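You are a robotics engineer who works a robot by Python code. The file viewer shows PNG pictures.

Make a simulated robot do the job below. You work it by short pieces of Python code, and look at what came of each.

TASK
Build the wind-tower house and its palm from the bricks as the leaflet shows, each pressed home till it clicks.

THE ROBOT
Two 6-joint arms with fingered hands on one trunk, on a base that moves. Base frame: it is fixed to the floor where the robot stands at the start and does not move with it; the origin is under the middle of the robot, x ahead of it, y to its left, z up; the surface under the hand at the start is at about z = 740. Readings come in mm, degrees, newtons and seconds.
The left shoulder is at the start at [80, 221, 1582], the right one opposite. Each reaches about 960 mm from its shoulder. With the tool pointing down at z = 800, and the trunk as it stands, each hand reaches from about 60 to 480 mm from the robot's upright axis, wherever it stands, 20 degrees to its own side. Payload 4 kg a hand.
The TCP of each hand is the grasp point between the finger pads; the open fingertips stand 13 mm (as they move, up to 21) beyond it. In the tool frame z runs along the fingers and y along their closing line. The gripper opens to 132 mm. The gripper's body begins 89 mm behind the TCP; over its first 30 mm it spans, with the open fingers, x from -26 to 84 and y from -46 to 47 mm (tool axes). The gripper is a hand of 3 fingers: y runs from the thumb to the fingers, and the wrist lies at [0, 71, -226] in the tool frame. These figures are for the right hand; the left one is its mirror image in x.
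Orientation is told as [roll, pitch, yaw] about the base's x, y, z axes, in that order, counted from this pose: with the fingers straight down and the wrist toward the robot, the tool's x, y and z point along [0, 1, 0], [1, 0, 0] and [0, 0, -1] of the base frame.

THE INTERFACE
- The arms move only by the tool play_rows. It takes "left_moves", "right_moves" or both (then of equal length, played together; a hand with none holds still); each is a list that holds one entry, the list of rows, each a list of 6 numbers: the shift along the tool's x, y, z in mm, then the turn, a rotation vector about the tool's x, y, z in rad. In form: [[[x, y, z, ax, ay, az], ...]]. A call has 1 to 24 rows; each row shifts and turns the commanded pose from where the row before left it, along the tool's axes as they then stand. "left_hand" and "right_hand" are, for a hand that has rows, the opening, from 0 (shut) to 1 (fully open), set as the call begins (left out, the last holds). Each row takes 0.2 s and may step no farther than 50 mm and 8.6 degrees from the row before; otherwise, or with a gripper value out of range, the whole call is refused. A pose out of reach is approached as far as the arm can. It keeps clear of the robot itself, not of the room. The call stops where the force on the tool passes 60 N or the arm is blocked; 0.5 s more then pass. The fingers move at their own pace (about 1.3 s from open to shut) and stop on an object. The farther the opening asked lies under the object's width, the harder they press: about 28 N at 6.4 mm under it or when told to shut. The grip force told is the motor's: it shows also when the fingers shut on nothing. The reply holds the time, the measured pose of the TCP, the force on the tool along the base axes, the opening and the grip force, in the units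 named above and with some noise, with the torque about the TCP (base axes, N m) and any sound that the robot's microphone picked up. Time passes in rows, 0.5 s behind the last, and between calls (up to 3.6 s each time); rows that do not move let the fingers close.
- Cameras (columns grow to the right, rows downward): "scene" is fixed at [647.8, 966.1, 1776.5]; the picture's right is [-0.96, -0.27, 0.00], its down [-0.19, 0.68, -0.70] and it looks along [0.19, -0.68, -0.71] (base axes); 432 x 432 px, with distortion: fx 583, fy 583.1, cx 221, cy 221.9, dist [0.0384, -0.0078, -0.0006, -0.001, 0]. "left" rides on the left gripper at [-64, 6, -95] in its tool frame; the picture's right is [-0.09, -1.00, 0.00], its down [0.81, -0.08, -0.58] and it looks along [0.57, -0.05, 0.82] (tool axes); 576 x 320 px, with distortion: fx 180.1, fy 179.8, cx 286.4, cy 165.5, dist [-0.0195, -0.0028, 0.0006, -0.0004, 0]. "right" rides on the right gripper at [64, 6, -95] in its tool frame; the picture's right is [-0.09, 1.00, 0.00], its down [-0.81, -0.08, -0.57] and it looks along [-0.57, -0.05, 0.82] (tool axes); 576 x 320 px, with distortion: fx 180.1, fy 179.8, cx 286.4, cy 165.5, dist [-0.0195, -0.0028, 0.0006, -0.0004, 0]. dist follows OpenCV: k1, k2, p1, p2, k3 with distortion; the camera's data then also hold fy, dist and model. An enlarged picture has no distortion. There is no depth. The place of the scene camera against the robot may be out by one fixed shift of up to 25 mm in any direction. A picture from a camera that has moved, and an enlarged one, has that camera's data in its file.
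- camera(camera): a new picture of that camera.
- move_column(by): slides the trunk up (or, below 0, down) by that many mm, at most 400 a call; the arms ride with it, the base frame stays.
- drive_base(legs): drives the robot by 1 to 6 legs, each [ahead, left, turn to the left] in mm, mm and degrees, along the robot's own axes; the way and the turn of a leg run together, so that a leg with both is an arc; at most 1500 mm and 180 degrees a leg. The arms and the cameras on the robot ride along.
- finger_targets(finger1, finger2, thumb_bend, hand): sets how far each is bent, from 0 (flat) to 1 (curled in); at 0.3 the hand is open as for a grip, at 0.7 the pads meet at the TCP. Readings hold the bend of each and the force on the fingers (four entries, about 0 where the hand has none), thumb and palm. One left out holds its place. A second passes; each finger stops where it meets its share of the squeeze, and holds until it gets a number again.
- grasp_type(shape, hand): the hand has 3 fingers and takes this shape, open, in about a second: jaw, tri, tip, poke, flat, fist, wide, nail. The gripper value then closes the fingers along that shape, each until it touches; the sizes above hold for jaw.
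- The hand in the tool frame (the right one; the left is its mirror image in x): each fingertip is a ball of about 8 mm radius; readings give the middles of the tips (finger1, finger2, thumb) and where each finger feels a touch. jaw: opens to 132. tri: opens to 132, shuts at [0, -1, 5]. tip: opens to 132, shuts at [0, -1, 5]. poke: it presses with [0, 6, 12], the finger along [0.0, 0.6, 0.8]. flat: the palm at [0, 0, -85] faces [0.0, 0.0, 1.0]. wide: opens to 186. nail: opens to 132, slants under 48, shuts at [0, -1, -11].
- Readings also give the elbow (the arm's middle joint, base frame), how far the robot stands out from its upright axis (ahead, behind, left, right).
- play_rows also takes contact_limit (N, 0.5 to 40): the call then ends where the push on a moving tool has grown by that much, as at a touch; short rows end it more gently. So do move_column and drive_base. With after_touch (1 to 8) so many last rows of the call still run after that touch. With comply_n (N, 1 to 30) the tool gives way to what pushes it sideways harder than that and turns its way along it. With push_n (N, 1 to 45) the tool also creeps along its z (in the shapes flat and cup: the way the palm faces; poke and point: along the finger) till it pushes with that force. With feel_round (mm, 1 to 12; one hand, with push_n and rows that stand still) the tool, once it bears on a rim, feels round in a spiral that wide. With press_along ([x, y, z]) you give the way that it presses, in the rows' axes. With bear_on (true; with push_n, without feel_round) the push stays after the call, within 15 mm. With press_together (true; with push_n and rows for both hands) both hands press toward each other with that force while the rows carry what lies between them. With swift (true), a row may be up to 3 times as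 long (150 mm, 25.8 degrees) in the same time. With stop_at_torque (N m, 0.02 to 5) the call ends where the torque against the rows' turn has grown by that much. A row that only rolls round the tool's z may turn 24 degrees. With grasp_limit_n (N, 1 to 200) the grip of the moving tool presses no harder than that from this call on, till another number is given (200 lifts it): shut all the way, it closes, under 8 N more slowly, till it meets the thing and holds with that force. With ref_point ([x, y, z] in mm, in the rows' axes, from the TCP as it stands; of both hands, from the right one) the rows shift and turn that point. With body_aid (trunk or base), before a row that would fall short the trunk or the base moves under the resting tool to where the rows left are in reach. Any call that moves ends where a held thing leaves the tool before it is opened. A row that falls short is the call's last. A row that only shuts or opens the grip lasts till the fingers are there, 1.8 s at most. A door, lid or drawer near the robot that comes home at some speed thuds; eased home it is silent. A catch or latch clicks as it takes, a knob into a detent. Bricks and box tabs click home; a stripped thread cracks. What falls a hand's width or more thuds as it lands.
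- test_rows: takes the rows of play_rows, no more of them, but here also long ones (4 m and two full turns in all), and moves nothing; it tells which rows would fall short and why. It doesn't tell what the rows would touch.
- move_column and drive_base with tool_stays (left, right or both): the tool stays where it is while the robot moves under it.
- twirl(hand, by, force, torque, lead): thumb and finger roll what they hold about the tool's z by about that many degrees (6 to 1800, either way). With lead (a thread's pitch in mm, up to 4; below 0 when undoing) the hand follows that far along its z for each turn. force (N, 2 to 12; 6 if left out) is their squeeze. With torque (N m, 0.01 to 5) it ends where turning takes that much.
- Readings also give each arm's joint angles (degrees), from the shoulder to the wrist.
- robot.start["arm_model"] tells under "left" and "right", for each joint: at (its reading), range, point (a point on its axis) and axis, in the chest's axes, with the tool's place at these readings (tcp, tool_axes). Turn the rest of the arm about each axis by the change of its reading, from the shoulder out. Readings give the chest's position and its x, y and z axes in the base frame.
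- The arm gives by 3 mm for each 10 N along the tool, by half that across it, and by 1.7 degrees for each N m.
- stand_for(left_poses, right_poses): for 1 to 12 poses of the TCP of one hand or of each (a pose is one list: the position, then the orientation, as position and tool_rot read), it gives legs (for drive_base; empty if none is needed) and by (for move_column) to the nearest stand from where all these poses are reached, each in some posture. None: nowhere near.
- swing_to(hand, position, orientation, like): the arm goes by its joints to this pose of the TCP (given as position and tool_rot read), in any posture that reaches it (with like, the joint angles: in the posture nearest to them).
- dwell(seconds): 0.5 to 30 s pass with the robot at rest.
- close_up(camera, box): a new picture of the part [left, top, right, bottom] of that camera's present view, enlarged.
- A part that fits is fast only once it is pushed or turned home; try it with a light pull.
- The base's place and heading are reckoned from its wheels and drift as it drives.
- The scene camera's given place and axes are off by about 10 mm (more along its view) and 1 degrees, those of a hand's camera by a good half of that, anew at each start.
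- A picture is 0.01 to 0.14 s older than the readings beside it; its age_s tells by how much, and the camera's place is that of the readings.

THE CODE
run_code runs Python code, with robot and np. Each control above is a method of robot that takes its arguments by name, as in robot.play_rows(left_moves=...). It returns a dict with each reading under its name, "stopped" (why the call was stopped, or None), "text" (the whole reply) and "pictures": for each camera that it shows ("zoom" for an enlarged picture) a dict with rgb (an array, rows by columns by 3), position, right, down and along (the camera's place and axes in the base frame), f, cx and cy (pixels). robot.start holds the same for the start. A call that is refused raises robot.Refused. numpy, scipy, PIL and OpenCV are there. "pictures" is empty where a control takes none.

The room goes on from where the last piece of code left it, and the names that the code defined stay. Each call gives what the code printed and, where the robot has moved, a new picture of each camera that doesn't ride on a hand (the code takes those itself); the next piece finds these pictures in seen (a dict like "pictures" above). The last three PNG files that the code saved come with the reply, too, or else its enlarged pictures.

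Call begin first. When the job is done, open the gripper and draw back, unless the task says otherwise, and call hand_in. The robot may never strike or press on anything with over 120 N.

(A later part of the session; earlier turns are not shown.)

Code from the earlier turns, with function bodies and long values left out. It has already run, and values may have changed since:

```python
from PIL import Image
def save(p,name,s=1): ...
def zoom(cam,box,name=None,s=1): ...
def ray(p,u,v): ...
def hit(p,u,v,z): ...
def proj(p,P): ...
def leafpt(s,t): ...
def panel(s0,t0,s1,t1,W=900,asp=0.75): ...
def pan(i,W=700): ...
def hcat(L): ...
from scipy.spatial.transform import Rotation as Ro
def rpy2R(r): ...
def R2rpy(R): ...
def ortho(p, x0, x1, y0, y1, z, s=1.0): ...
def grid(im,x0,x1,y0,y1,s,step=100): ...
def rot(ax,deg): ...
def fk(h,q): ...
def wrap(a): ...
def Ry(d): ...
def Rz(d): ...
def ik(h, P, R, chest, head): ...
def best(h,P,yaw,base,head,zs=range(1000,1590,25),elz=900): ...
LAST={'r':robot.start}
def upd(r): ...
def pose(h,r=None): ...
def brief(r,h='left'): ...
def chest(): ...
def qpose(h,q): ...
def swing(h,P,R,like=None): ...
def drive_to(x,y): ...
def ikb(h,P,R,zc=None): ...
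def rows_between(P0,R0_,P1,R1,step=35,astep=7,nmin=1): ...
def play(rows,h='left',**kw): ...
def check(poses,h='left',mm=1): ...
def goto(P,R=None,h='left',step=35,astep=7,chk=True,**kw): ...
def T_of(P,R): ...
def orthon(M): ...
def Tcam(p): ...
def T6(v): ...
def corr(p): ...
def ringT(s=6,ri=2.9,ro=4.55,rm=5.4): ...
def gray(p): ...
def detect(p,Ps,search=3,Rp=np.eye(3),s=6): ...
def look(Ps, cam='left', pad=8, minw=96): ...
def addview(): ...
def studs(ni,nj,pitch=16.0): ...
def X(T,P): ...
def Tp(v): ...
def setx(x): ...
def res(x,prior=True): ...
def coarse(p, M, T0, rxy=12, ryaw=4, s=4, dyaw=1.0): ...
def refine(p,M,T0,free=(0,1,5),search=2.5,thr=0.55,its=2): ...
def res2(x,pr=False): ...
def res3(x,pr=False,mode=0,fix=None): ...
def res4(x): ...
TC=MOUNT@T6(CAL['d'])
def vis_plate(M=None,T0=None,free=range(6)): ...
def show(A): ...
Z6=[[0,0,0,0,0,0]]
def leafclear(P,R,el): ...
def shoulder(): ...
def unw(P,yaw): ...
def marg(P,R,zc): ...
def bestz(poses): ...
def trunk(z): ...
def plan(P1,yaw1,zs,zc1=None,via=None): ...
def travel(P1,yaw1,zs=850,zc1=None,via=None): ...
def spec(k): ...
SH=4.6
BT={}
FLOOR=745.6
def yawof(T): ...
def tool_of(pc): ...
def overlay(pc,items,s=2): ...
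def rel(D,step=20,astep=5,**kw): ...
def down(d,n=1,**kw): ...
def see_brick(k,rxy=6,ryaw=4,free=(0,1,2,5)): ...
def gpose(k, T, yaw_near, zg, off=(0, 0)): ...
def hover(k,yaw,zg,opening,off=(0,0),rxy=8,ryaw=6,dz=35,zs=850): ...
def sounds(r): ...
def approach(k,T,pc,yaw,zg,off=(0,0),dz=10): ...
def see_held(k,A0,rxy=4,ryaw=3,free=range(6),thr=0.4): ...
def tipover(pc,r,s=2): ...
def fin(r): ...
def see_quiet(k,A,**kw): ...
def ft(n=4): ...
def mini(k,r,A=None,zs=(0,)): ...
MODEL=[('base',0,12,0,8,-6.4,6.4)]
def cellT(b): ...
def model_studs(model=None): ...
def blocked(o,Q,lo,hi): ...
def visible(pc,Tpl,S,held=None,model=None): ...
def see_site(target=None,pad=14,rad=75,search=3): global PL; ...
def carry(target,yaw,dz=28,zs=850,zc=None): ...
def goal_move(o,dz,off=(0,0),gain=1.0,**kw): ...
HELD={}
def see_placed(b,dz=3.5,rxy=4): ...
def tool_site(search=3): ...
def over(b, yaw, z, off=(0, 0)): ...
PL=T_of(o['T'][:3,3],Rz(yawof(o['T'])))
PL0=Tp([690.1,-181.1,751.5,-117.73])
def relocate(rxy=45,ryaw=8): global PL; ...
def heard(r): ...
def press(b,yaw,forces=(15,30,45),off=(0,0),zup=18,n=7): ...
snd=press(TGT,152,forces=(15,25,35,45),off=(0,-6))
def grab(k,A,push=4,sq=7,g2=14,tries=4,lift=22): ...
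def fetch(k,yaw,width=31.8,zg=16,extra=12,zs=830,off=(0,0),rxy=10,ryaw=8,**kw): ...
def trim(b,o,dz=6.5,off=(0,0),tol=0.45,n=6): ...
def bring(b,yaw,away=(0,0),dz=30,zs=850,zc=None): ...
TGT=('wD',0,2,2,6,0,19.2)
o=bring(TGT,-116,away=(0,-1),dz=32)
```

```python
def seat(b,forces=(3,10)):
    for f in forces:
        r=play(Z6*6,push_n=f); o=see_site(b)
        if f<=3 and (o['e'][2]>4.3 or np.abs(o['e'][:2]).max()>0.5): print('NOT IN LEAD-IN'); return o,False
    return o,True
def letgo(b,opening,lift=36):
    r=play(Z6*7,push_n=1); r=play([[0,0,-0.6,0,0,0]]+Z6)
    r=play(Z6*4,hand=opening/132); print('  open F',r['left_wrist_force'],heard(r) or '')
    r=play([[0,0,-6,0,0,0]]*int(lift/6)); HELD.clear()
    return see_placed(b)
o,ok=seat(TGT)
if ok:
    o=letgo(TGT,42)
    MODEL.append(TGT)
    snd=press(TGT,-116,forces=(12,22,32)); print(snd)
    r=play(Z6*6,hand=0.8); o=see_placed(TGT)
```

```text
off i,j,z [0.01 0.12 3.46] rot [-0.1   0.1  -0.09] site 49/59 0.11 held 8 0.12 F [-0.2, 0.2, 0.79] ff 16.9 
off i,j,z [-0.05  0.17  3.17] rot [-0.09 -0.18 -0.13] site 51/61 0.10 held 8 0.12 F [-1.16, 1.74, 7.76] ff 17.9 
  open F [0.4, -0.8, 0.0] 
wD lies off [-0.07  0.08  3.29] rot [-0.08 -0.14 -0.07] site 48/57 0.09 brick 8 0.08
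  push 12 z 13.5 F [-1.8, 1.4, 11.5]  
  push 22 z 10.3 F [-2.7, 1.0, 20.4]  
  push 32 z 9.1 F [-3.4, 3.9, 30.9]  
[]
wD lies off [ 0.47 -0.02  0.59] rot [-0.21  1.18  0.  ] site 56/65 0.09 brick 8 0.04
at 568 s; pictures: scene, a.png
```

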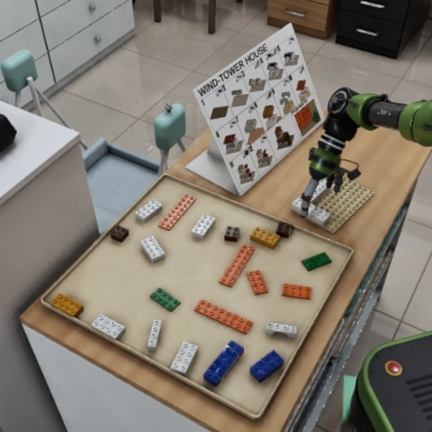

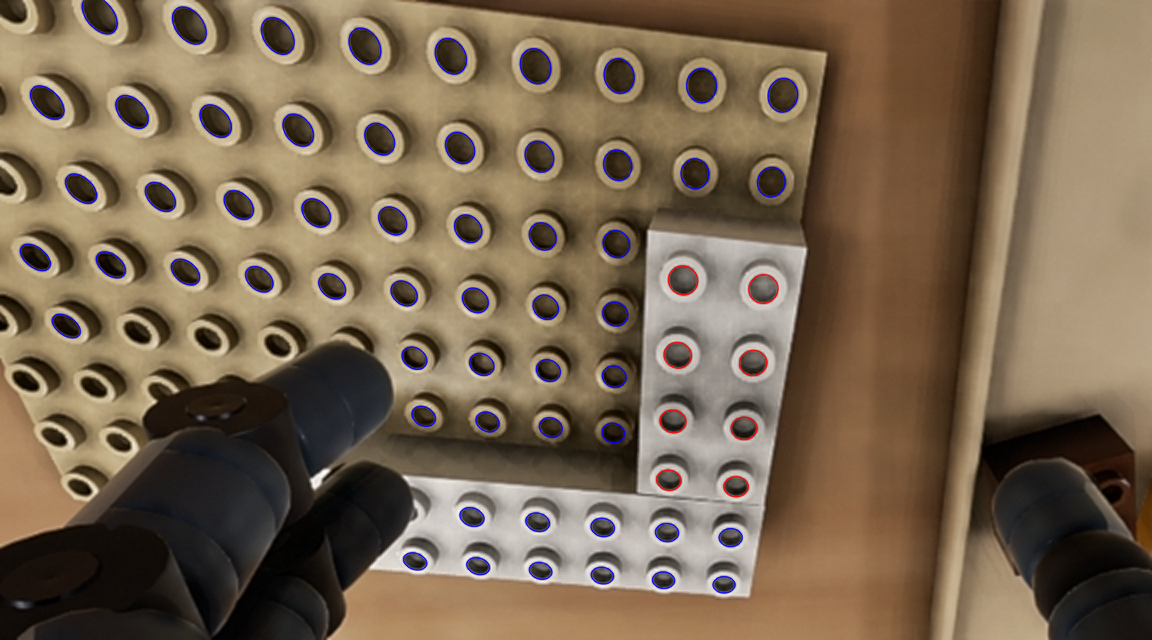

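```python
def home(b,yaw,o=None,forces=(15,28,38,45),tries=3,off0=None):
    _,i0,i1,j0,j1,z0,h=b; half=np.array([(i1-i0)*8,(j1-j0)*8])
    for t in range(tries):
        ty=np.array([np.cos(np.radians(yaw-yawof(PL))),np.sin(np.radians(yaw-yawof(PL)))])
        off=-1.0*ty
        if t==0 and off0 is not None: off=np.array(off0,float)
        elif o is not None:
            up=np.radians(np.array([-o['ro'][1],o['ro'][0]]))*half   # rise of the +i and +j edges
            off=off+np.clip(up/0.5,-1,1)*np.maximum(half-12,0)*0.7*(np.abs(up)>0.15)
        print(' press at',off.round(1)); snd=press(b,yaw,forces=forces,off=off)
        r=play(Z6*6,hand=0.8); o=see_placed(b)
        if any('click' in s for s in snd): return o,True
    return o,False
o,ok=home(TGT,-116,o); print(ok)
```

```text
press at [-2.8 -0. ]
  push 15 z 9.6 F [-0.9, 1.3, 15.8]  
  push 28 z 8.0 F [-2.2, 1.4, 26.3]  ['heard: click']
wD lies off [-0.04 -0.02  0.23] rot [-0.19 -0.06 -0.02] site 56/62 0.09 brick 8 0.04
True
at 583 s; pictures: scene, a.png
```

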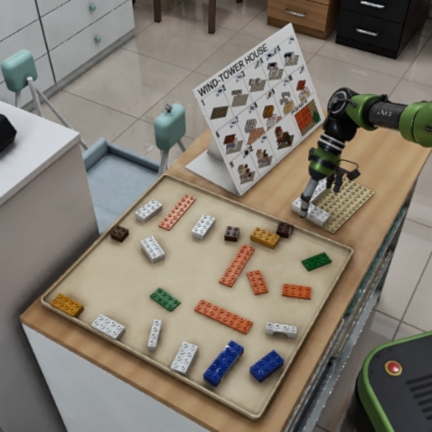

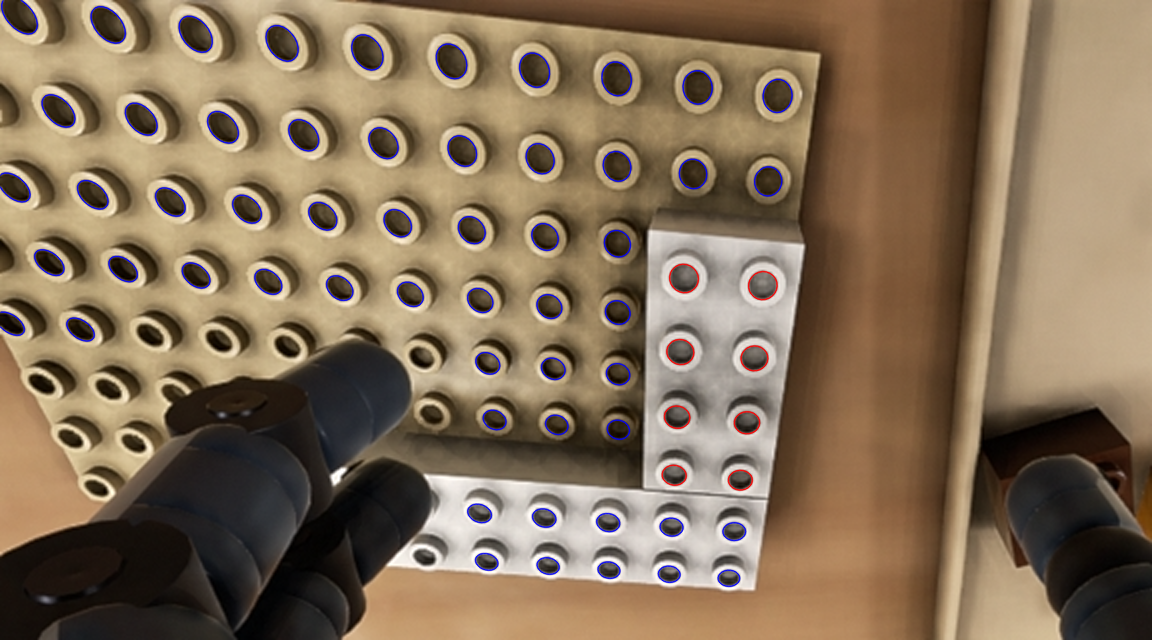

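```python
r=down(-30,2)
A,ok=fetch('wC',-134)
if ok:
    TGT=('wC',6,8,2,6,0,19.2)
    o=bring(TGT,-116,away=(0,-1),dz=32)
```

```text
trunk 1390.0 margin 25
brick [1.  1.1 0.4] -44.1 n 8 rms 0.13 sc 0.73
to go [-0.4 -0.1 10.1] [-0.   0.2  0.2] n 8 rms 0.16
brick in tool [ 0.7  0.3 -7.4] F [-0.1, -0.1, -0.5]
h [ 9.1  9.2 10. ] xy [ 0.7 -0.3] tilt [-0.1 -0.2] up -0.0 n8/0.12 w 45.1 sp 60.9 gf 0.0 F [0.15, 0.17, 2.77] ff [0.0, 0.0, 0.4]  
h [12.1 12.5 12.8] xy [ 1.6 -4.6] tilt [-0.2  0.2] up -1.1 n8/0.15 w 21.4 sp 40.2 gf 7.1 F [-0.85, -0.31, 6.59] ff [0.0, 0.0, 0.0]  
h [13.8 13.4 14.8] xy [ 1.7 -3.4] tilt [-0.3  0.2] up -1.0 n8/0.13 w 23.1 sp 38.9 gf 6.9 F [-1.16, -0.76, 4.54] ff [0.0, 0.1, 0.1]  
h [14.9 14.6 15.9] xy [ 1.8 -3.4] tilt [-0.3  0.2] up -0.6 n8/0.16 w 23.2 sp 38.9 gf 7.0 F [-0.96, -1.16, 4.24] ff [1.9, 1.9, 4.1]  
h [15.2 15.  15.5] xy [ 1.9 -3.2] tilt [-0.2  0.8] up 18.7 n8/0.18 w 22.7 sp 37.8 gf 6.8 F [-0.07, -0.06, 0.46] ff [3.2, 3.4, 6.5]  
h [15.7 15.3 15.2] xy [ 1.9 -3. ] tilt [0.1 1.8] up 18.6 n8/0.18 w 21.3 sp 36.9 gf 13.9 F [-0.24, 0.14, -0.02] ff [6.4, 6.5, 12.9]  
off i,j,z [ 2.44  1.53 32.89] rot [-0.1   1.5   0.64] site 50/50 0.10 held 8 0.10 F [-0.3, -0.6, -0.1] ff 13.1 
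off i,j,z [-0.76 -1.66 25.94] rot [0.17 0.37 0.02] site 46/47 0.12 held 8 0.11 F [-0.6, 0.0, -0.1] ff 13.1 
off i,j,z [-0.44 -1.54  9.62] rot [ 0.49 -0.7   0.14] site 49/50 0.13 held 8 0.10 F [0.1, -0.3, 0.1] ff 14.0 
off i,j,z [-0.36 -0.64  6.47] rot [-0.12  0.06  0.18] site 47/49 0.12 held 8 0.12 F [0.04, 0.47, 0.12] ff 14.0
at 619 s; pictures: scene, a.png
```

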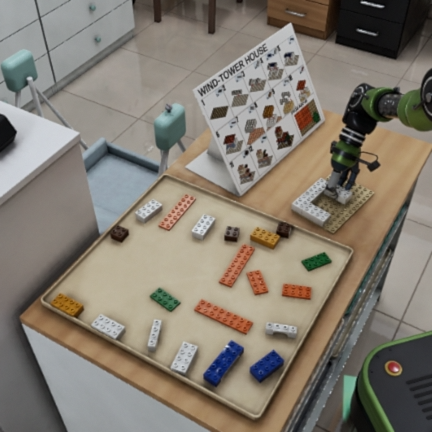

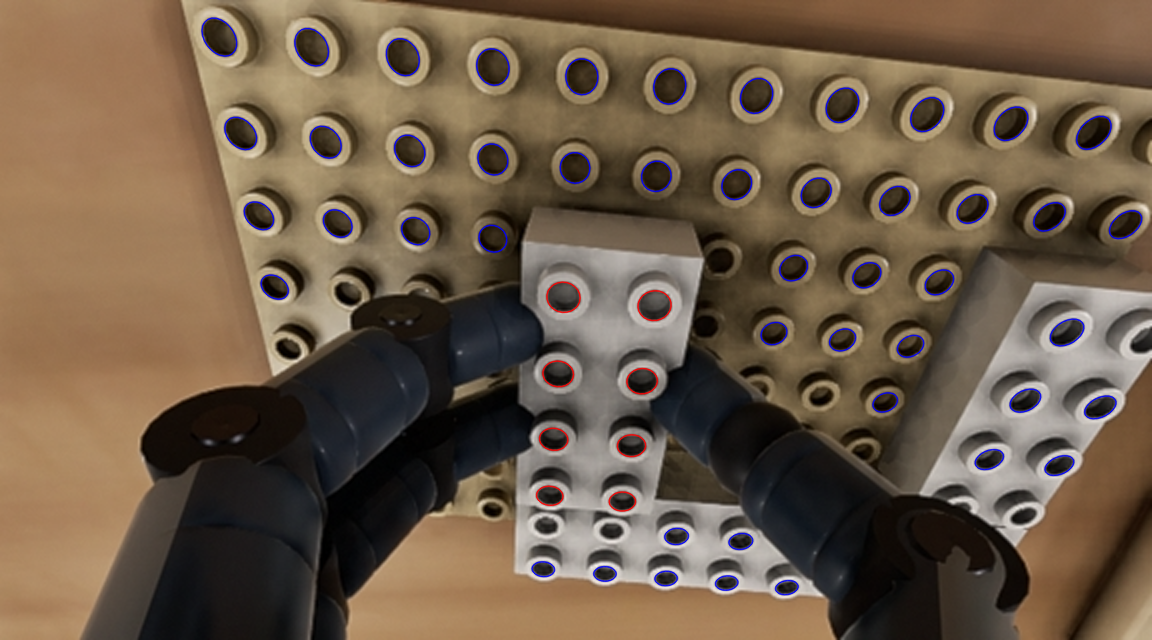

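```python
def finish(b,yaw,opening,forces=(15,28,38,45),sf=(3,10),off0=None):
    o,ok=seat(b,sf)
    if not ok: return o,False
    o=letgo(b,opening)
    if np.abs(o['e'][:2]).max()>1.2 or o['e'][2]>4.4: print('MOVED ON RELEASE'); return o,False
    MODEL.append(b)
    return home(b,yaw,o,forces,off0=off0)
o,ok=finish(TGT,-116,42); print(ok,PL[:3,3]-PL0[:3,3])
```

```text
off i,j,z [0.04 0.2  3.27] rot [ 0.13  0.01 -0.02] site 49/51 0.12 held 8 0.10 F [-0.11, -0.08, 0.71] ff 15.1 
off i,j,z [-0.11  0.15  3.05] rot [ 0.06 -0.54 -0.06] site 49/51 0.12 held 8 0.09 F [-0.79, 1.01, 7.88] ff 16.0 
  open F [0.1, -1.1, -0.1] 
wC lies off [-0.17 -0.08  3.46] rot [-0.18 -0.57 -0.04] site 62/64 0.12 brick 8 0.05
 press at [-0.1 -0. ]
  push 15 z 11.8 F [-0.9, 1.0, 16.0]  
  push 28 z 9.1 F [-4.0, 1.3, 26.3]  ['heard: click']
wC lies off [-0.   -0.05  0.14] rot [-0.06 -0.08  0.03] site 81/82 0.11 brick 8 0.02
True [-27.72302972  14.25627677  -0.15463381]
at 639 s; pictures: scene, a.png
```

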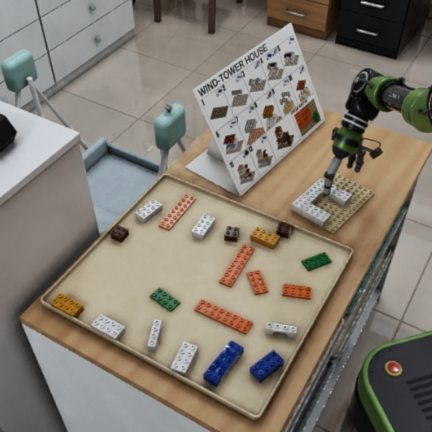

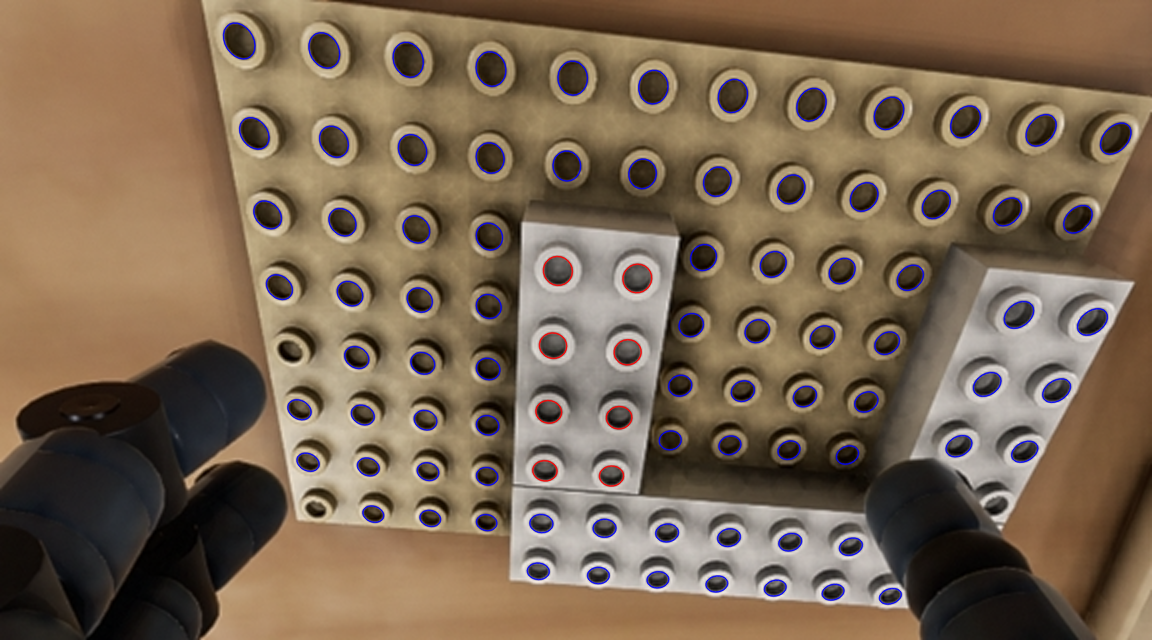

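```python
r=down(-30,2)
A,ok=fetch('wE',-102,width=63.8,push=6,sq=9)
if ok:
    TGT=('wE',0,2,4,8,19.2,19.2)
    o=bring(TGT,153,dz=26)
```

```text
trunk 1450.0 margin 23
brick [1.2 1.5 0.7] 78.0 n 8 rms 0.32 sc 0.72
to go [-0.1  0.   9.8] [ 0.   0.1 -0.2] n 8 rms 0.37
brick in tool [-0.3  0.  -8.4] F [0.0, -0.9, -0.3]
h [9.2 9.3 8.9] xy [-0.6 -0.7] tilt [-0.7  0.7] up -0.2 n8/0.26 w 75.3 sp 93.5 gf 0.0 F [-0.73, 0.07, 4.98] ff [0.1, 0.0, 0.1]  
h [ 9.7  9.7 10.3] xy [ 0.9 -6.8] tilt [-0.8  0.4] up -1.6 n8/0.21 w 56.9 sp 73.9 gf 0.1 F [-0.74, -0.44, 6.9] ff [0.2, 0.2, 0.3]  
h [ 9.3  9.3 12.3] xy [ 1.5 -1.6] tilt [-0.9  0.6] up -1.2 n6/0.15 w 54.8 sp 74.5 gf 0.1 F [-1.27, -2.27, 7.33] ff [0.1, 0.1, 0.0]  
h [12.2 12.2 11.8] xy [ 1.6 -0.7] tilt [-0.7  0.6] up -1.1 n6/0.14 w 53.7 sp 69.5 gf 8.8 F [-1.27, -1.85, 6.12] ff [0.0, 0.1, 0.1]  
h [13.4 13.4 13. ] xy [ 1.8 -0.8] tilt [-0.9  0.6] up -2.0 n6/0.13 w 53.7 sp 69.5 gf 9.0 F [-1.04, -2.2, 7.18] ff [0.0, 0.0, 0.0]  
h [14.6 14.5 14.1] xy [ 2.1 -0.7] tilt [-0.8  0.6] up -1.4 n6/0.15 w 53.7 sp 69.5 gf 8.8 F [-1.15, -2.2, 6.87] ff [3.2, 2.0, 5.6]  
no pad force
at 661 s; pictures: scene, a.png
```

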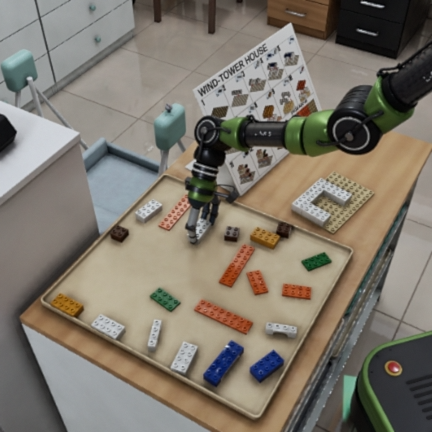

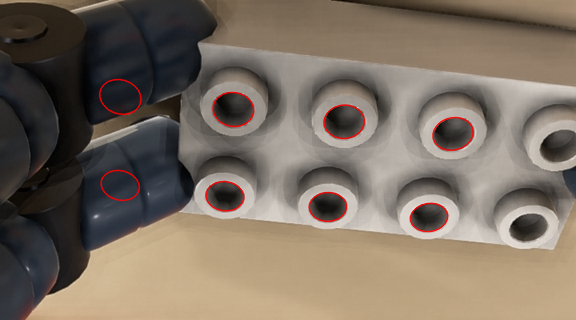

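```python
_mini=mini
def mini(k,r,A=None):
    tp=np.array(r['left_fingertips']); A=A.copy()
    if r['left_gripper_force']>2 or abs(tp[:2,1].mean()+tp[2,1])>6: A[1,3]=(tp[:2,1].mean()+tp[2,1])/2
    return _mini(k,r,A)
r=play([[0,0,-22,0,0,0]]+Z6*2); print(r['left_fingertips']); A=mini('wE',r,A)
r=play(Z6*4,hand=0,grasp_limit_n=14); A=mini('wE',r,A)
save(robot.camera(camera='left')['pictures']['left'],'b.png',1)
```

```text
[[-11.9, 18.1, 4.8], [11.9, 19.2, 4.5], [0.3, -50.8, 4.2]]
h [15.3 15.2 14.6] xy [  2.8 -16.6] tilt [-1.1  0.9] up 18.4 n8/0.18 w 52.0 sp 69.4 gf 8.9 F [-0.04, -0.26, 0.78] ff [5.1, 3.6, 8.7]  
h [14.8 15.2 14.9] xy [  3.  -16.5] tilt [-0.1  1.1] up 18.5 n8/0.20 w 50.9 sp 68.4 gf 14.2 F [0.11, -0.1, 0.0] ff [7.0, 6.4, 13.5]
at 662 s; pictures: scene, a.png, b.png
```

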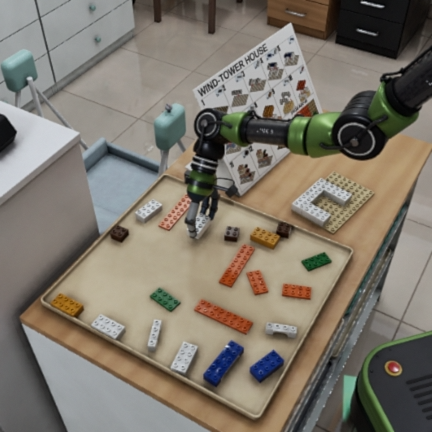

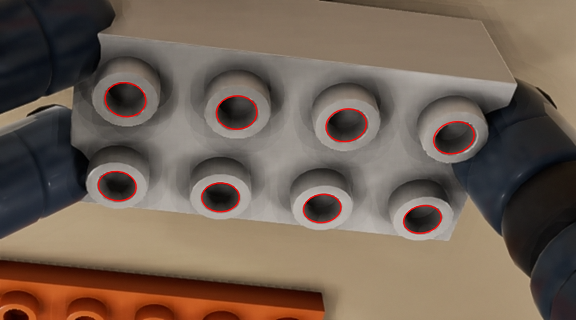

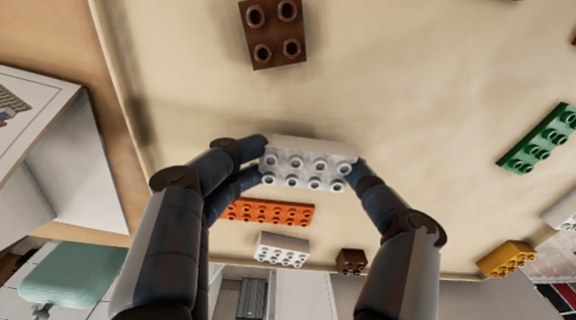

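```python
HELD.clear(); HELD.update(k='wE',A=A)
TGT=('wE',0,2,4,8,19.2,19.2)
o=bring(TGT,153,dz=26); brief(LAST['r'])
```

```text
off i,j,z [ 1.04  0.84 28.45] rot [ 0.62 -0.21 -0.19] site 5/34 0.15 held 8 0.10 F [-0.2, -1.1, -0.7] ff 14.3 
Traceback (most recent call last):
  File "code77", line 4, in <module>
    o=bring(TGT,153,dz=26); brief(LAST['r'])
  File "code70", line 9, in bring
    r=goal_move(o,dz-6,away*1.8,step=6); o=see_site(b)
                                           ~~~~~~~~^^^
  File "code57", line 44, in see_site
    assert inf['n']>=5 and inf['rms']<0.5,('site fit',inf['n'],len(V),inf['rms'])
           ^^^^^^^^^^^^^^^^^^^^^^^^^^^^^^
AssertionError: ('site fit', 4, 34, 0.030247917108149325)
at 672 s; pictures: scene, a.png
```

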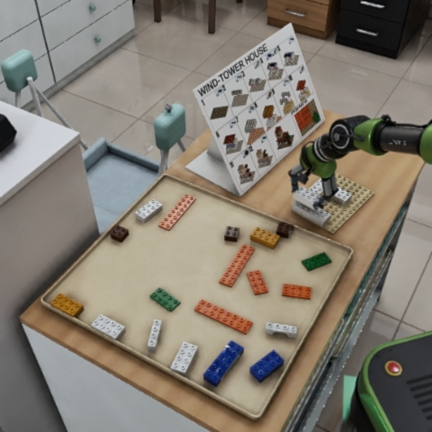

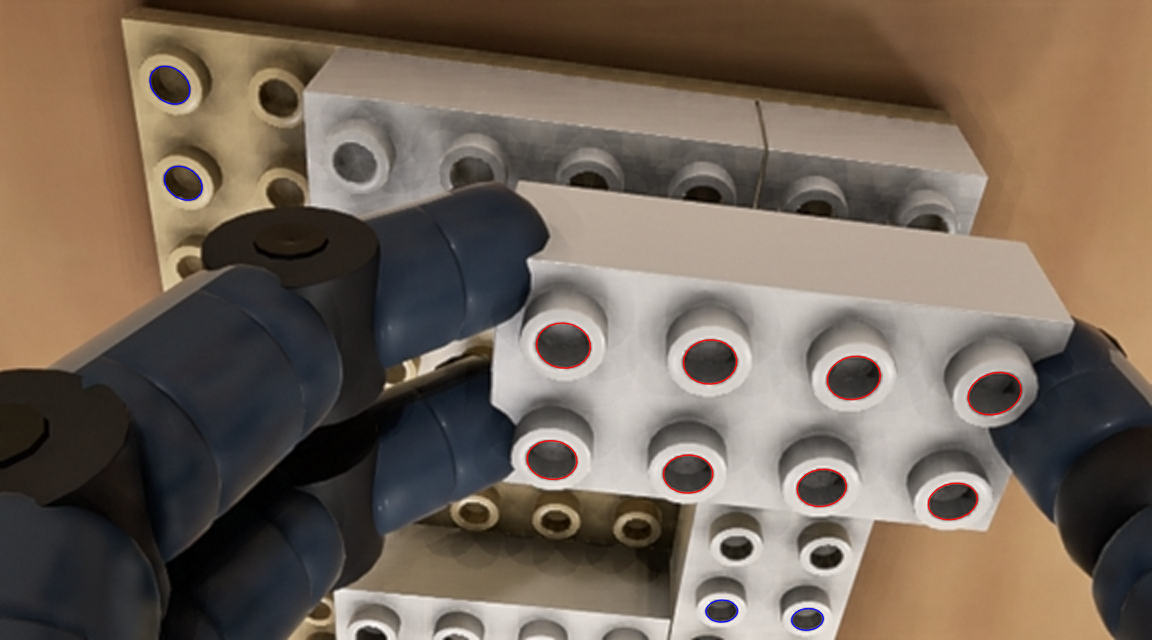

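```python
def camnow():
    T=T_of(*pose('left'))@TC
    return dict(position=T[:3,3],right=T[:3,0],down=T[:3,1],along=T[:3,2],f=180.1,fy=179.8,cx=286.4,cy=165.5,dist=[-0.0195,-0.0028,0.0006,-0.0004,0])
def fit_site(S,held=None,md=None,search=3,rad=130):
    global PL
    q=camnow(); V=S[visible(q,PL,S,held,md)]; W=X(PL,V); uv=proj(q,W); c=X(np.linalg.inv(PL),pose('left')[0])
    V=V[(uv[:,0]>6)&(uv[:,0]<570)&(uv[:,1]>6)&(uv[:,1]<314)&(((W-q['position'])@q['along'])>30)&(np.linalg.norm(V[:,:2]-c[:2],axis=1)<rad)]
    pc=corr(look(X(PL,V),pad=11)); T,inf=refine(pc,V,PL,(0,1,2,5),search,0.5,1)
    T,inf=refine(pc,V,T,range(6) if inf['n']>=14 else (0,1,2,5),1.5,0.5,2)
    if inf['n']>=5 and inf['rms']<0.5: PL=T_of(0.3*PL[:3,3]+0.7*T[:3,3],Rz(0.3*yawof(PL)+0.7*yawof(T)))
    return pc,T,inf,V
def see_site(target=None,search=3):
    k=HELD.get('k'); items=[]
    if k:
        M=studs(*spec(k)[:2]); ph=corr(look(X(T_of(*pose('left'))@HELD['A'],M),pad=14,minw=150)); Tt=tool_of(ph)
        T,sc=coarse(ph,M,Tt@HELD['A'],3,2); T,ih=refine(ph,M,T,range(6) if (len(M)>4 or spec(k)[1]==2) else (0,1,2,4,5),1.5,0.35,2)
        if ih['n']>=max(4,len(M)*0.5) and ih['rms']<0.45: HELD['A']=np.linalg.inv(Tt)@T
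        else: print('held fit poor',ih['n'],ih['rms'])
    pc,T,inf,V=fit_site(model_studs(),(k,HELD['A']) if k else None,search=search); items.append((T,V[inf['idx']],(0,0,255)))
    if k: items.append((tool_of(pc)@HELD['A'],M,(255,0,0)))
    Image.fromarray(overlay(pc,items,2)).save('a.png')
    assert inf['n']>=5 and inf['rms']<0.5,('site fit',inf['n'],len(V),inf['rms'])
    out=dict(Tt=np.linalg.inv(T)@tool_of(pc),pc=pc,T=T)
    if k and target is not None:
        B=out['Tt']@HELD['A']; Tg=cellT(target); sym=90 if spec(k)[0]==spec(k)[1] else 180
        Tg=Tg@T_of([0,0,0],Rz(sym*np.round(wrap(yawof(B)-yawof(Tg))/sym))); out['Tg']=Tg; out['B']=B
        e=B[:3,3]-Tg[:3,3]; ro=np.degrees(Ro.from_matrix(B[:3,:3]@Tg[:3,:3].T).as_rotvec()); out['e']=e; out['ro']=ro
        print('off',e.round(2),'rot',ro.round(1),'site %d/%d %.2f'%(inf['n'],len(V),inf['rms']),'held %d %.2f'%(ih['n'],ih['rms']),'F',np.round(LAST['r'].get('left_mean force',LAST['r']['left_wrist_force']),1),'ff',LAST['r']['left_finger forces'][4],heard(LAST['r']) or '')
    return out
def see_placed(b,dz=3.5,rxy=4):
    k=b[0]; ni,nj,h=spec(k); M=studs(ni,nj); Tg=cellT(b); S=model_studs([m for m in MODEL if m[0]!=k]+[b]); S=S[~((np.abs(S[:,2]-Tg[2,3])<0.1)&(np.abs(X(np.linalg.inv(Tg),S)[:,:2])<[ni*8,nj*8]).all(1))]
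    md=[m for m in MODEL if m[0]!=k]+[b[:6]+(b[6]+3,)]
    pc,T,inf,V=fit_site(S,None,md); Tt=np.linalg.inv(T)@tool_of(pc)
    pb=corr(look(X(PL@Tg,M),pad=16,minw=150)); Tb=tool_of(pb)@np.linalg.inv(Tt); best=None
    for z in [0,dz]:
        B,sc=coarse(pb,M,Tb@T_of([0,0,z],np.eye(3))@Tg,rxy,3); B,ih=refine(pb,M,B,(0,1,2,5),2,0.35,2)
        if best is None or (ih['n'],-ih['rms'])>(best[1]['n'],-best[1]['rms']): best=(B,ih)
    B,ih=best
    if ih['n']>=4: B,ih=refine(pb,M,B,range(6) if nj>1 else (0,1,2,4,5),1.5,0.35,2)
    Bl=np.linalg.inv(Tb)@B; e=Bl[:3,3]-Tg[:3,3]; ro=np.degrees(Ro.from_matrix(Bl[:3,:3]@Tg[:3,:3].T).as_rotvec())
    Image.fromarray(overlay(pc,[(T@Bl,M[ih['idx']],(255,0,0)),(T,V[inf['idx']],(0,0,255))],2)).save('a.png')
    print(k,'lies off',e.round(2),'rot',ro.round(2),'site %d/%d %.2f'%(inf['n'],len(V),inf['rms']),'brick %d %.2f'%(ih['n'],ih['rms']))
    return dict(e=e,ro=ro,Tt=Tt,B=Bl,T=T)
o=see_site(TGT); r=goal_move(o,9,step=5,contact_limit=4); o=see_site(TGT); o=trim(TGT,o)
```

```text
off [-0.04 -0.33 19.87] rot [-0.4 -0.3 -0.2] site 16/16 0.04 held 8 0.15 F [ 0.3 -0.5 -0.2] ff 14.3 
off [0.22 0.28 8.52] rot [-0.1  0.1  0.3] site 20/20 0.05 held 8 0.14 F [-0.2 -0.2  0. ] ff 14.3 
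off [-0.46 -0.29  6.72] rot [-0.   0.1  0.3] site 20/20 0.06 held 8 0.14 F [ 0.5 -0.3 -0.4] ff 14.3 
off [0.45 0.4  6.38] rot [ 0.2 -0.2 -0.3] site 20/20 0.06 held 8 0.14 F [-0.2 -0.  -0. ] ff 14.3 
off [0.06 0.04 6.46] rot [-0.1  0.2 -0.2] site 20/20 0.06 held 8 0.14 F [ 0.2 -0.2  0.2] ff 14.2
at 676 s; pictures: scene, a.png
```

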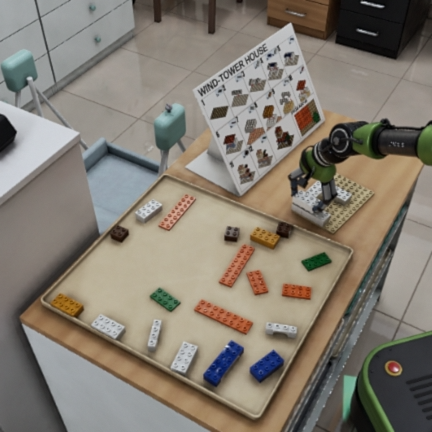

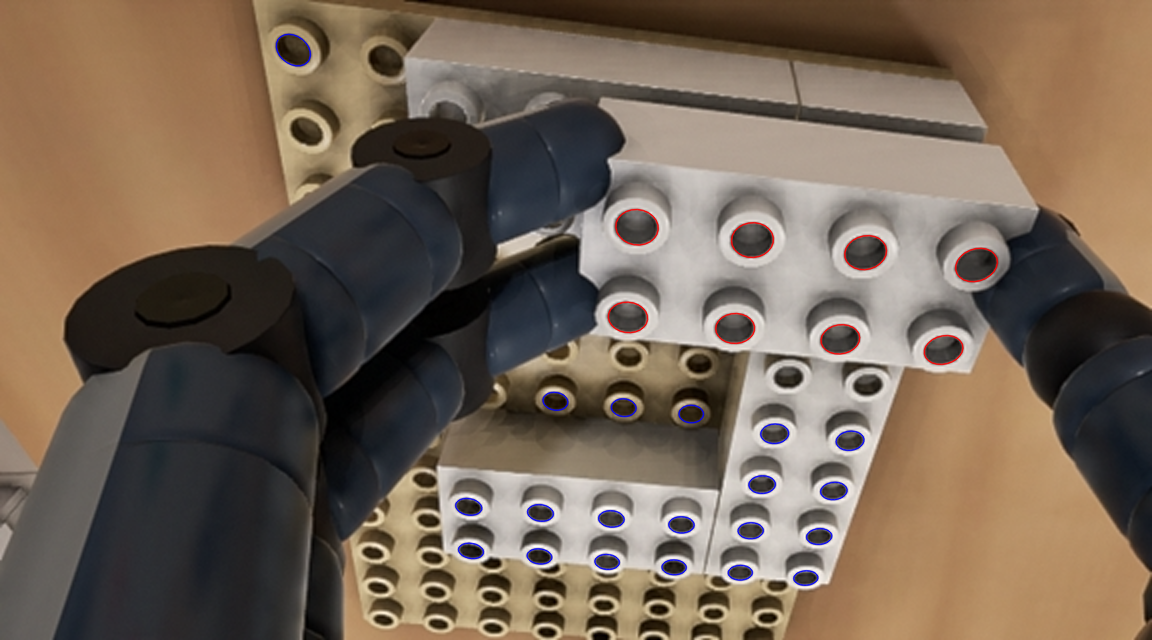

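```python
o,ok=finish(TGT,-116,112); print(ok,PL[:3,3]-PL0[:3,3])
```

```text
off [0.25 0.16 3.19] rot [-0.  -0.4 -0.1] site 20/20 0.05 held 8 0.14 F [-0.3 -0.1  1.3] ff 14.4 
off [0.08 0.12 2.9 ] rot [ 0.  -0.8 -0. ] site 24/24 0.07 held 8 0.16 F [-1.5  0.9  7.9] ff 14.3 
  open F [0.5, 0.7, 0.0] 
wE lies off [-0.12  0.07  3.18] rot [-0.   -0.55 -0.07] site 43/43 0.09 brick 8 0.03
 press at [-0.1 -0. ]
  push 15 z 12.5 F [-0.9, 1.2, 14.8]  
  push 28 z 9.9 F [-5.6, 0.4, 27.0]  
  push 38 z 8.2 F [-4.6, 2.5, 39.0]  ['heard: click']
wE lies off [-0.14  0.04 -0.  ] rot [ 0.11 -0.1  -0.02] site 46/46 0.14 brick 8 0.08
True [-28.65723025  13.66861511  -0.51043766]
at 704 s; pictures: scene, a.png
```

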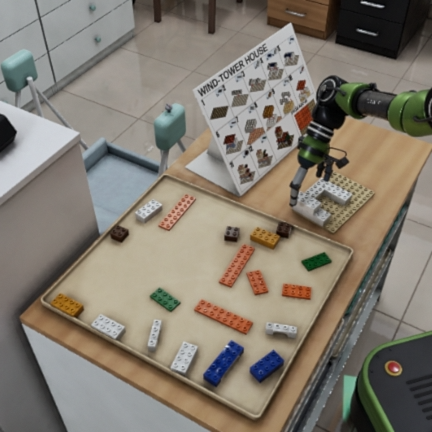

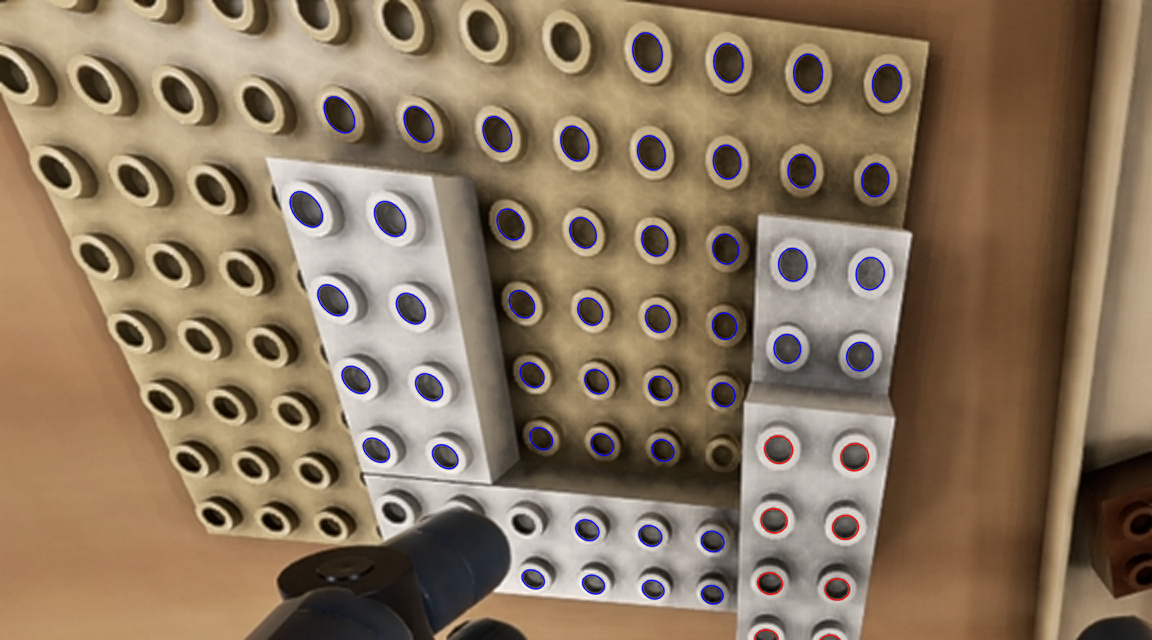

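```python
r=down(-30,2); r=play(Z6*4,hand=1.0)
r=travel([760,300,850],-75,860); brief(r)
pc=corr(robot.camera(camera='left')['pictures']['left'])
for k in ['blue','archB','barch','o4B','wF','o8B','o4A','archA']:
    try:
        T,pc_,inf=see_brick(k,18,10); print(k,T[:3,3].round(1),round(yawof(T),1),inf['n'],round(inf['rms'],2),round(float(inf['sc']),2))
        if inf['n']>=0.7*spec(k)[0]*spec(k)[1] and inf['rms']<0.4: BT[k]=T
    except Exception as e: print(k,e)
pc=corr(zoom('left',[150,0,510,200]))
Image.fromarray(grid(ortho(pc,620,950,180,520,758,2.5),620,950,180,520,2.5,50)).save('a.png')
```

```text
pos [760.9, 301.1, 853.7] rot [-0.2, -0.1, -75.1] F [0.1, 0.0, -0.2] w 132.1 gf 0.1 q [83.4, 2.5, 0.0, 71.4, -41.8, -71.7, -86.9]
blue [731.6 351.1 768.7] 53.9 8 0.05 0.53
archB [719.9 261.  768.8] 4.3 4 0.08 0.71
barch [815.8 366.  768.9] 69.1 12 0.08 0.52
o4B [705.5 148.  755.4] 4.8 4 0.08 0.34
wF [894.2 377.3 769.3] 83.3 8 0.04 0.72
o8B [846.4 253.7 756.1] -14.4 16 0.03 0.73
o4A [795.5 145.  755.7] -59.6 8 0.04 0.66
archA [970.8 339.6 769. ] -82.9 4 0.01 0.74
at 710 s; pictures: scene, a.png
```

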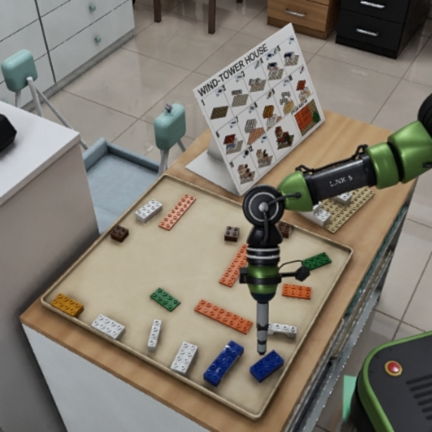

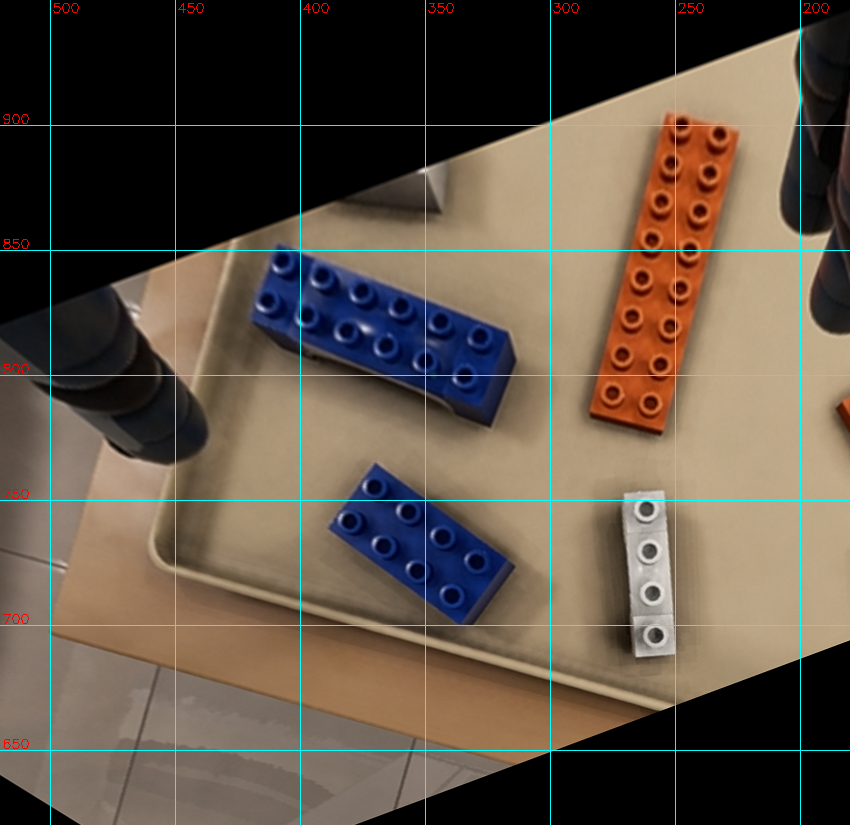

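```python
def slide(k,yaw,xy,byaw,zs=830,push=2.5,off=(0,0),step=4,astep=4):
    ni,nj,h=spec(k)
    T,pc,inf=hover(k,yaw,h+SH+14,0.5,dz=22,zs=zs,off=off); assert inf['n']>=0.7*ni*nj; BT[k]=T
    play(Z6*7,hand=0,grasp_limit_n=15)
    Tg=gpose(k,T,yaw,h+SH+17,off); rel(np.linalg.inv(tool_of(pc))@Tg,step=8)
    r=play(Z6*7,push_n=push); P0,Ra=pose('left'); print('on top z %.1f'%(P0[2]-T[2,3]),r['left_wrist_force'])
    A=np.linalg.inv(T_of(P0,Ra))@T; T1=Tp([xy[0],xy[1],T[2,3],byaw]); Tt=T1@np.linalg.inv(A)
    rows,poses=rows_between(P0,Ra,Tt[:3,3],Tt[:3,:3],step,astep); check(poses)
    for i in range(0,len(rows),24):
        r=play(rows[i:i+24],push_n=push); print('slide',r['left_position'],r['left_wrist_force'],r['stopped'] or '',heard(r) or '')
    r=play([[0,0,-7,0,0,0]]*4+Z6); r=play(Z6*6,hand=0.6); BT[k]=T1
    T,pc,inf=see_brick(k,12,20); BT[k]=T; print(k,T[:3,3].round(1),round(yawof(T),1),inf['n'],round(inf['rms'],2))
    Image.fromarray(overlay(pc,[(T,studs(ni,nj),(255,0,0))],1)).save('a.png')
slide('blue',-36,(744,356),-15)
save(robot.camera(camera='left')['pictures']['left'],'b.png',1)
```

```text
trunk 1570.0 margin 15
brick [-0.4 -0.6  0.2] 53.8 n 8 rms 0.04 sc 0.52
on top z 10.6 [-0.1, 0.8, -0.4]
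slide [743.6, 354.8, 779.8] [-1.1, -0.5, 3.0]  
blue [754.6 357.4 769.1] -40.6 4 0.15
at 731 s; pictures: scene, a.png, b.png
```

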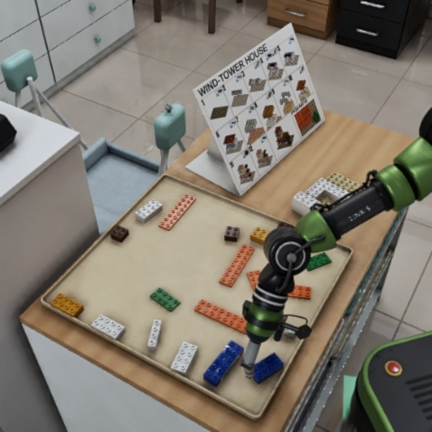

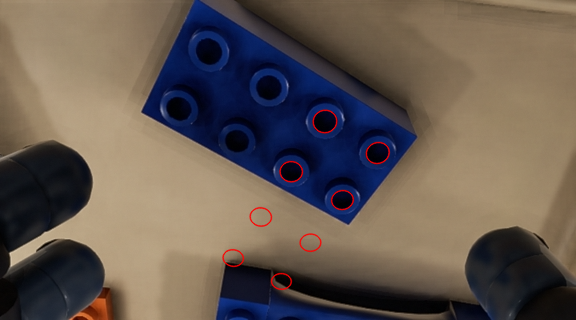

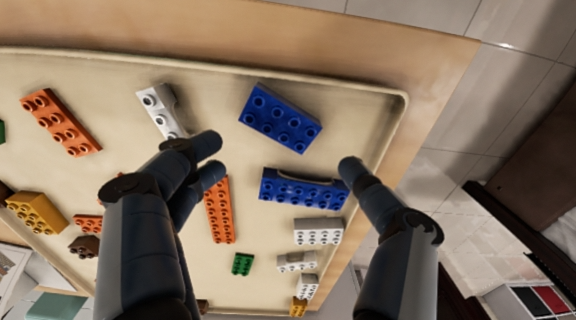

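```python
BT['blue']=Tp([744,345,FLOOR+23.8,49.4]); T,pc,inf=see_brick('blue',10,4); BT['blue']=T; print(T[:3,3],yawof(T),inf['n'])
def straddle(k,yaw,xy,byaw,width=31.8,hh=17,zs=830,off=(0,0),step=4,astep=4,via=()):
    ni,nj,h=spec(k)
    T,pc,inf=hover(k,yaw,hh+5,(width+10)/132,dz=30,zs=zs,off=off); assert inf['n']>=0.7*ni*nj; BT[k]=T
    A=approach(k,T,pc,yaw,hh+5,off=off)
    r=play(Z6*4,hand=(width+1)/132,grasp_limit_n=3); fin(r)
    for (x_,y_,a_) in list(via)+[(xy[0],xy[1],byaw)]:
        P0,Ra=pose('left'); T1=Tp([x_,y_,BT[k][2,3],a_]); Tt=T1@np.linalg.inv(A); Tt[2,3]=P0[2]; Tt[:3,:3]=rpy2R([0,0,R2rpy(Tt[:3,:3])[2]])
        rows,poses=rows_between(P0,Ra,Tt[:3,3],Tt[:3,:3],step,astep); check(poses)
        for i in range(0,len(rows),24):
            r=play(rows[i:i+24],contact_limit=5); print('slide',r['left_position'],r['left_wrist_force'],r['stopped'] or '',heard(r) or '')
            if r['stopped']: break
    r=play(Z6*3,hand=(width+9)/132); r=play([[0,0,-7,0,0,0]]*4+Z6); BT[k]=T1
    T,pc,inf=see_brick(k,10,20); BT[k]=T; print(k,T[:3,3].round(1),round(yawof(T),1),inf['n'],round(inf['rms'],2))
    Image.fromarray(overlay(pc,[(T,studs(ni,nj),(255,0,0))],1)).save('a.png')
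    save(robot.camera(camera='left')['pictures']['left'],'b.png',1)
straddle('blue',-41,(746,358),-15,hh=18,zs=800)
```

```text
[744.10592136 345.31762565 769.17496043] 49.320102219059805 4
trunk 1555.0 margin 17
brick [0.4 0.3 1. ] 49.3 n 4 rms 0.03 sc 0.24
Traceback (most recent call last):
  File "code82", line 18, in <module>
    straddle('blue',-41,(746,358),-15,hh=18,zs=800)
    ~~~~~~~~^^^^^^^^^^^^^^^^^^^^^^^^^^^^^^^^^^^^^^^
  File "code82", line 5, in straddle
    T,pc,inf=hover(k,yaw,hh+5,(width+10)/132,dz=30,zs=zs,off=off); assert inf['n']>=0.7*ni*nj; BT[k]=T
                                                                          ^^^^^^^^^^^^^^^^^^^
AssertionError
at 737 s; pictures: scene, a.png
```

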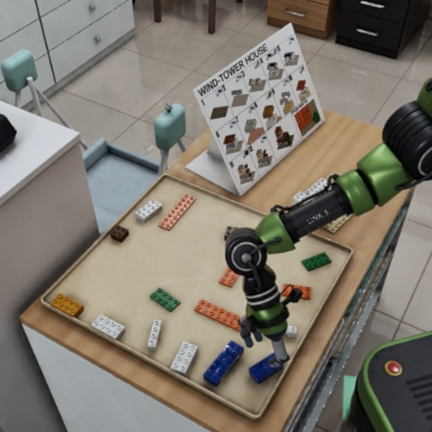

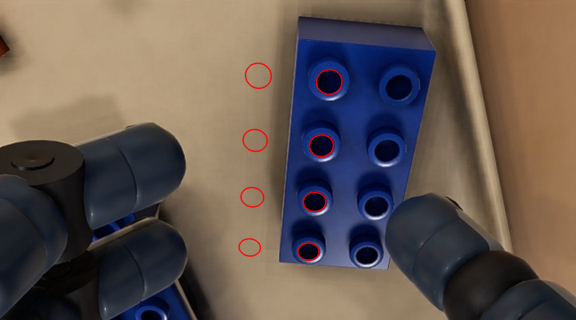

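```python
T,pc,inf=see_brick('blue',20,4); BT['blue']=T; print(T[:3,3],yawof(T),inf['n']); assert inf['n']==8
straddle('blue',-41,(746,358),-15,hh=18,zs=795)
```

```text
[732.29914129 355.92278137 770.3379765 ] 49.41745668925953 8
trunk 1570.0 margin 15
brick [ 0.3  0.6 -1.2] 49.3 n 8 rms 0.06 sc 0.48
to go [0.2 0.1 8.7] [ 0.1 -0.1  0.1] n 8 rms 0.16
brick in tool [-0.8  0.  -0.1] F [0.8, 0.0, 1.5]
w 33.7 gf 0.0 z 768.5 F [0.23, 0.14, 0.41] tips [[-12.9, 25.0, 5.1], [12.2, 25.1, 4.7], [0.0, -25.6, 4.0]] ff [0.0, 0.0, 0.0, 0.0, 0.1, 0.0]  
slide [745.6, 359.0, 770.0] [0.1, 0.6, 4.9]  
blue [737.9 360.3 769.7] -4.6 8 0.29
at 750 s; pictures: scene, a.png, b.png
```

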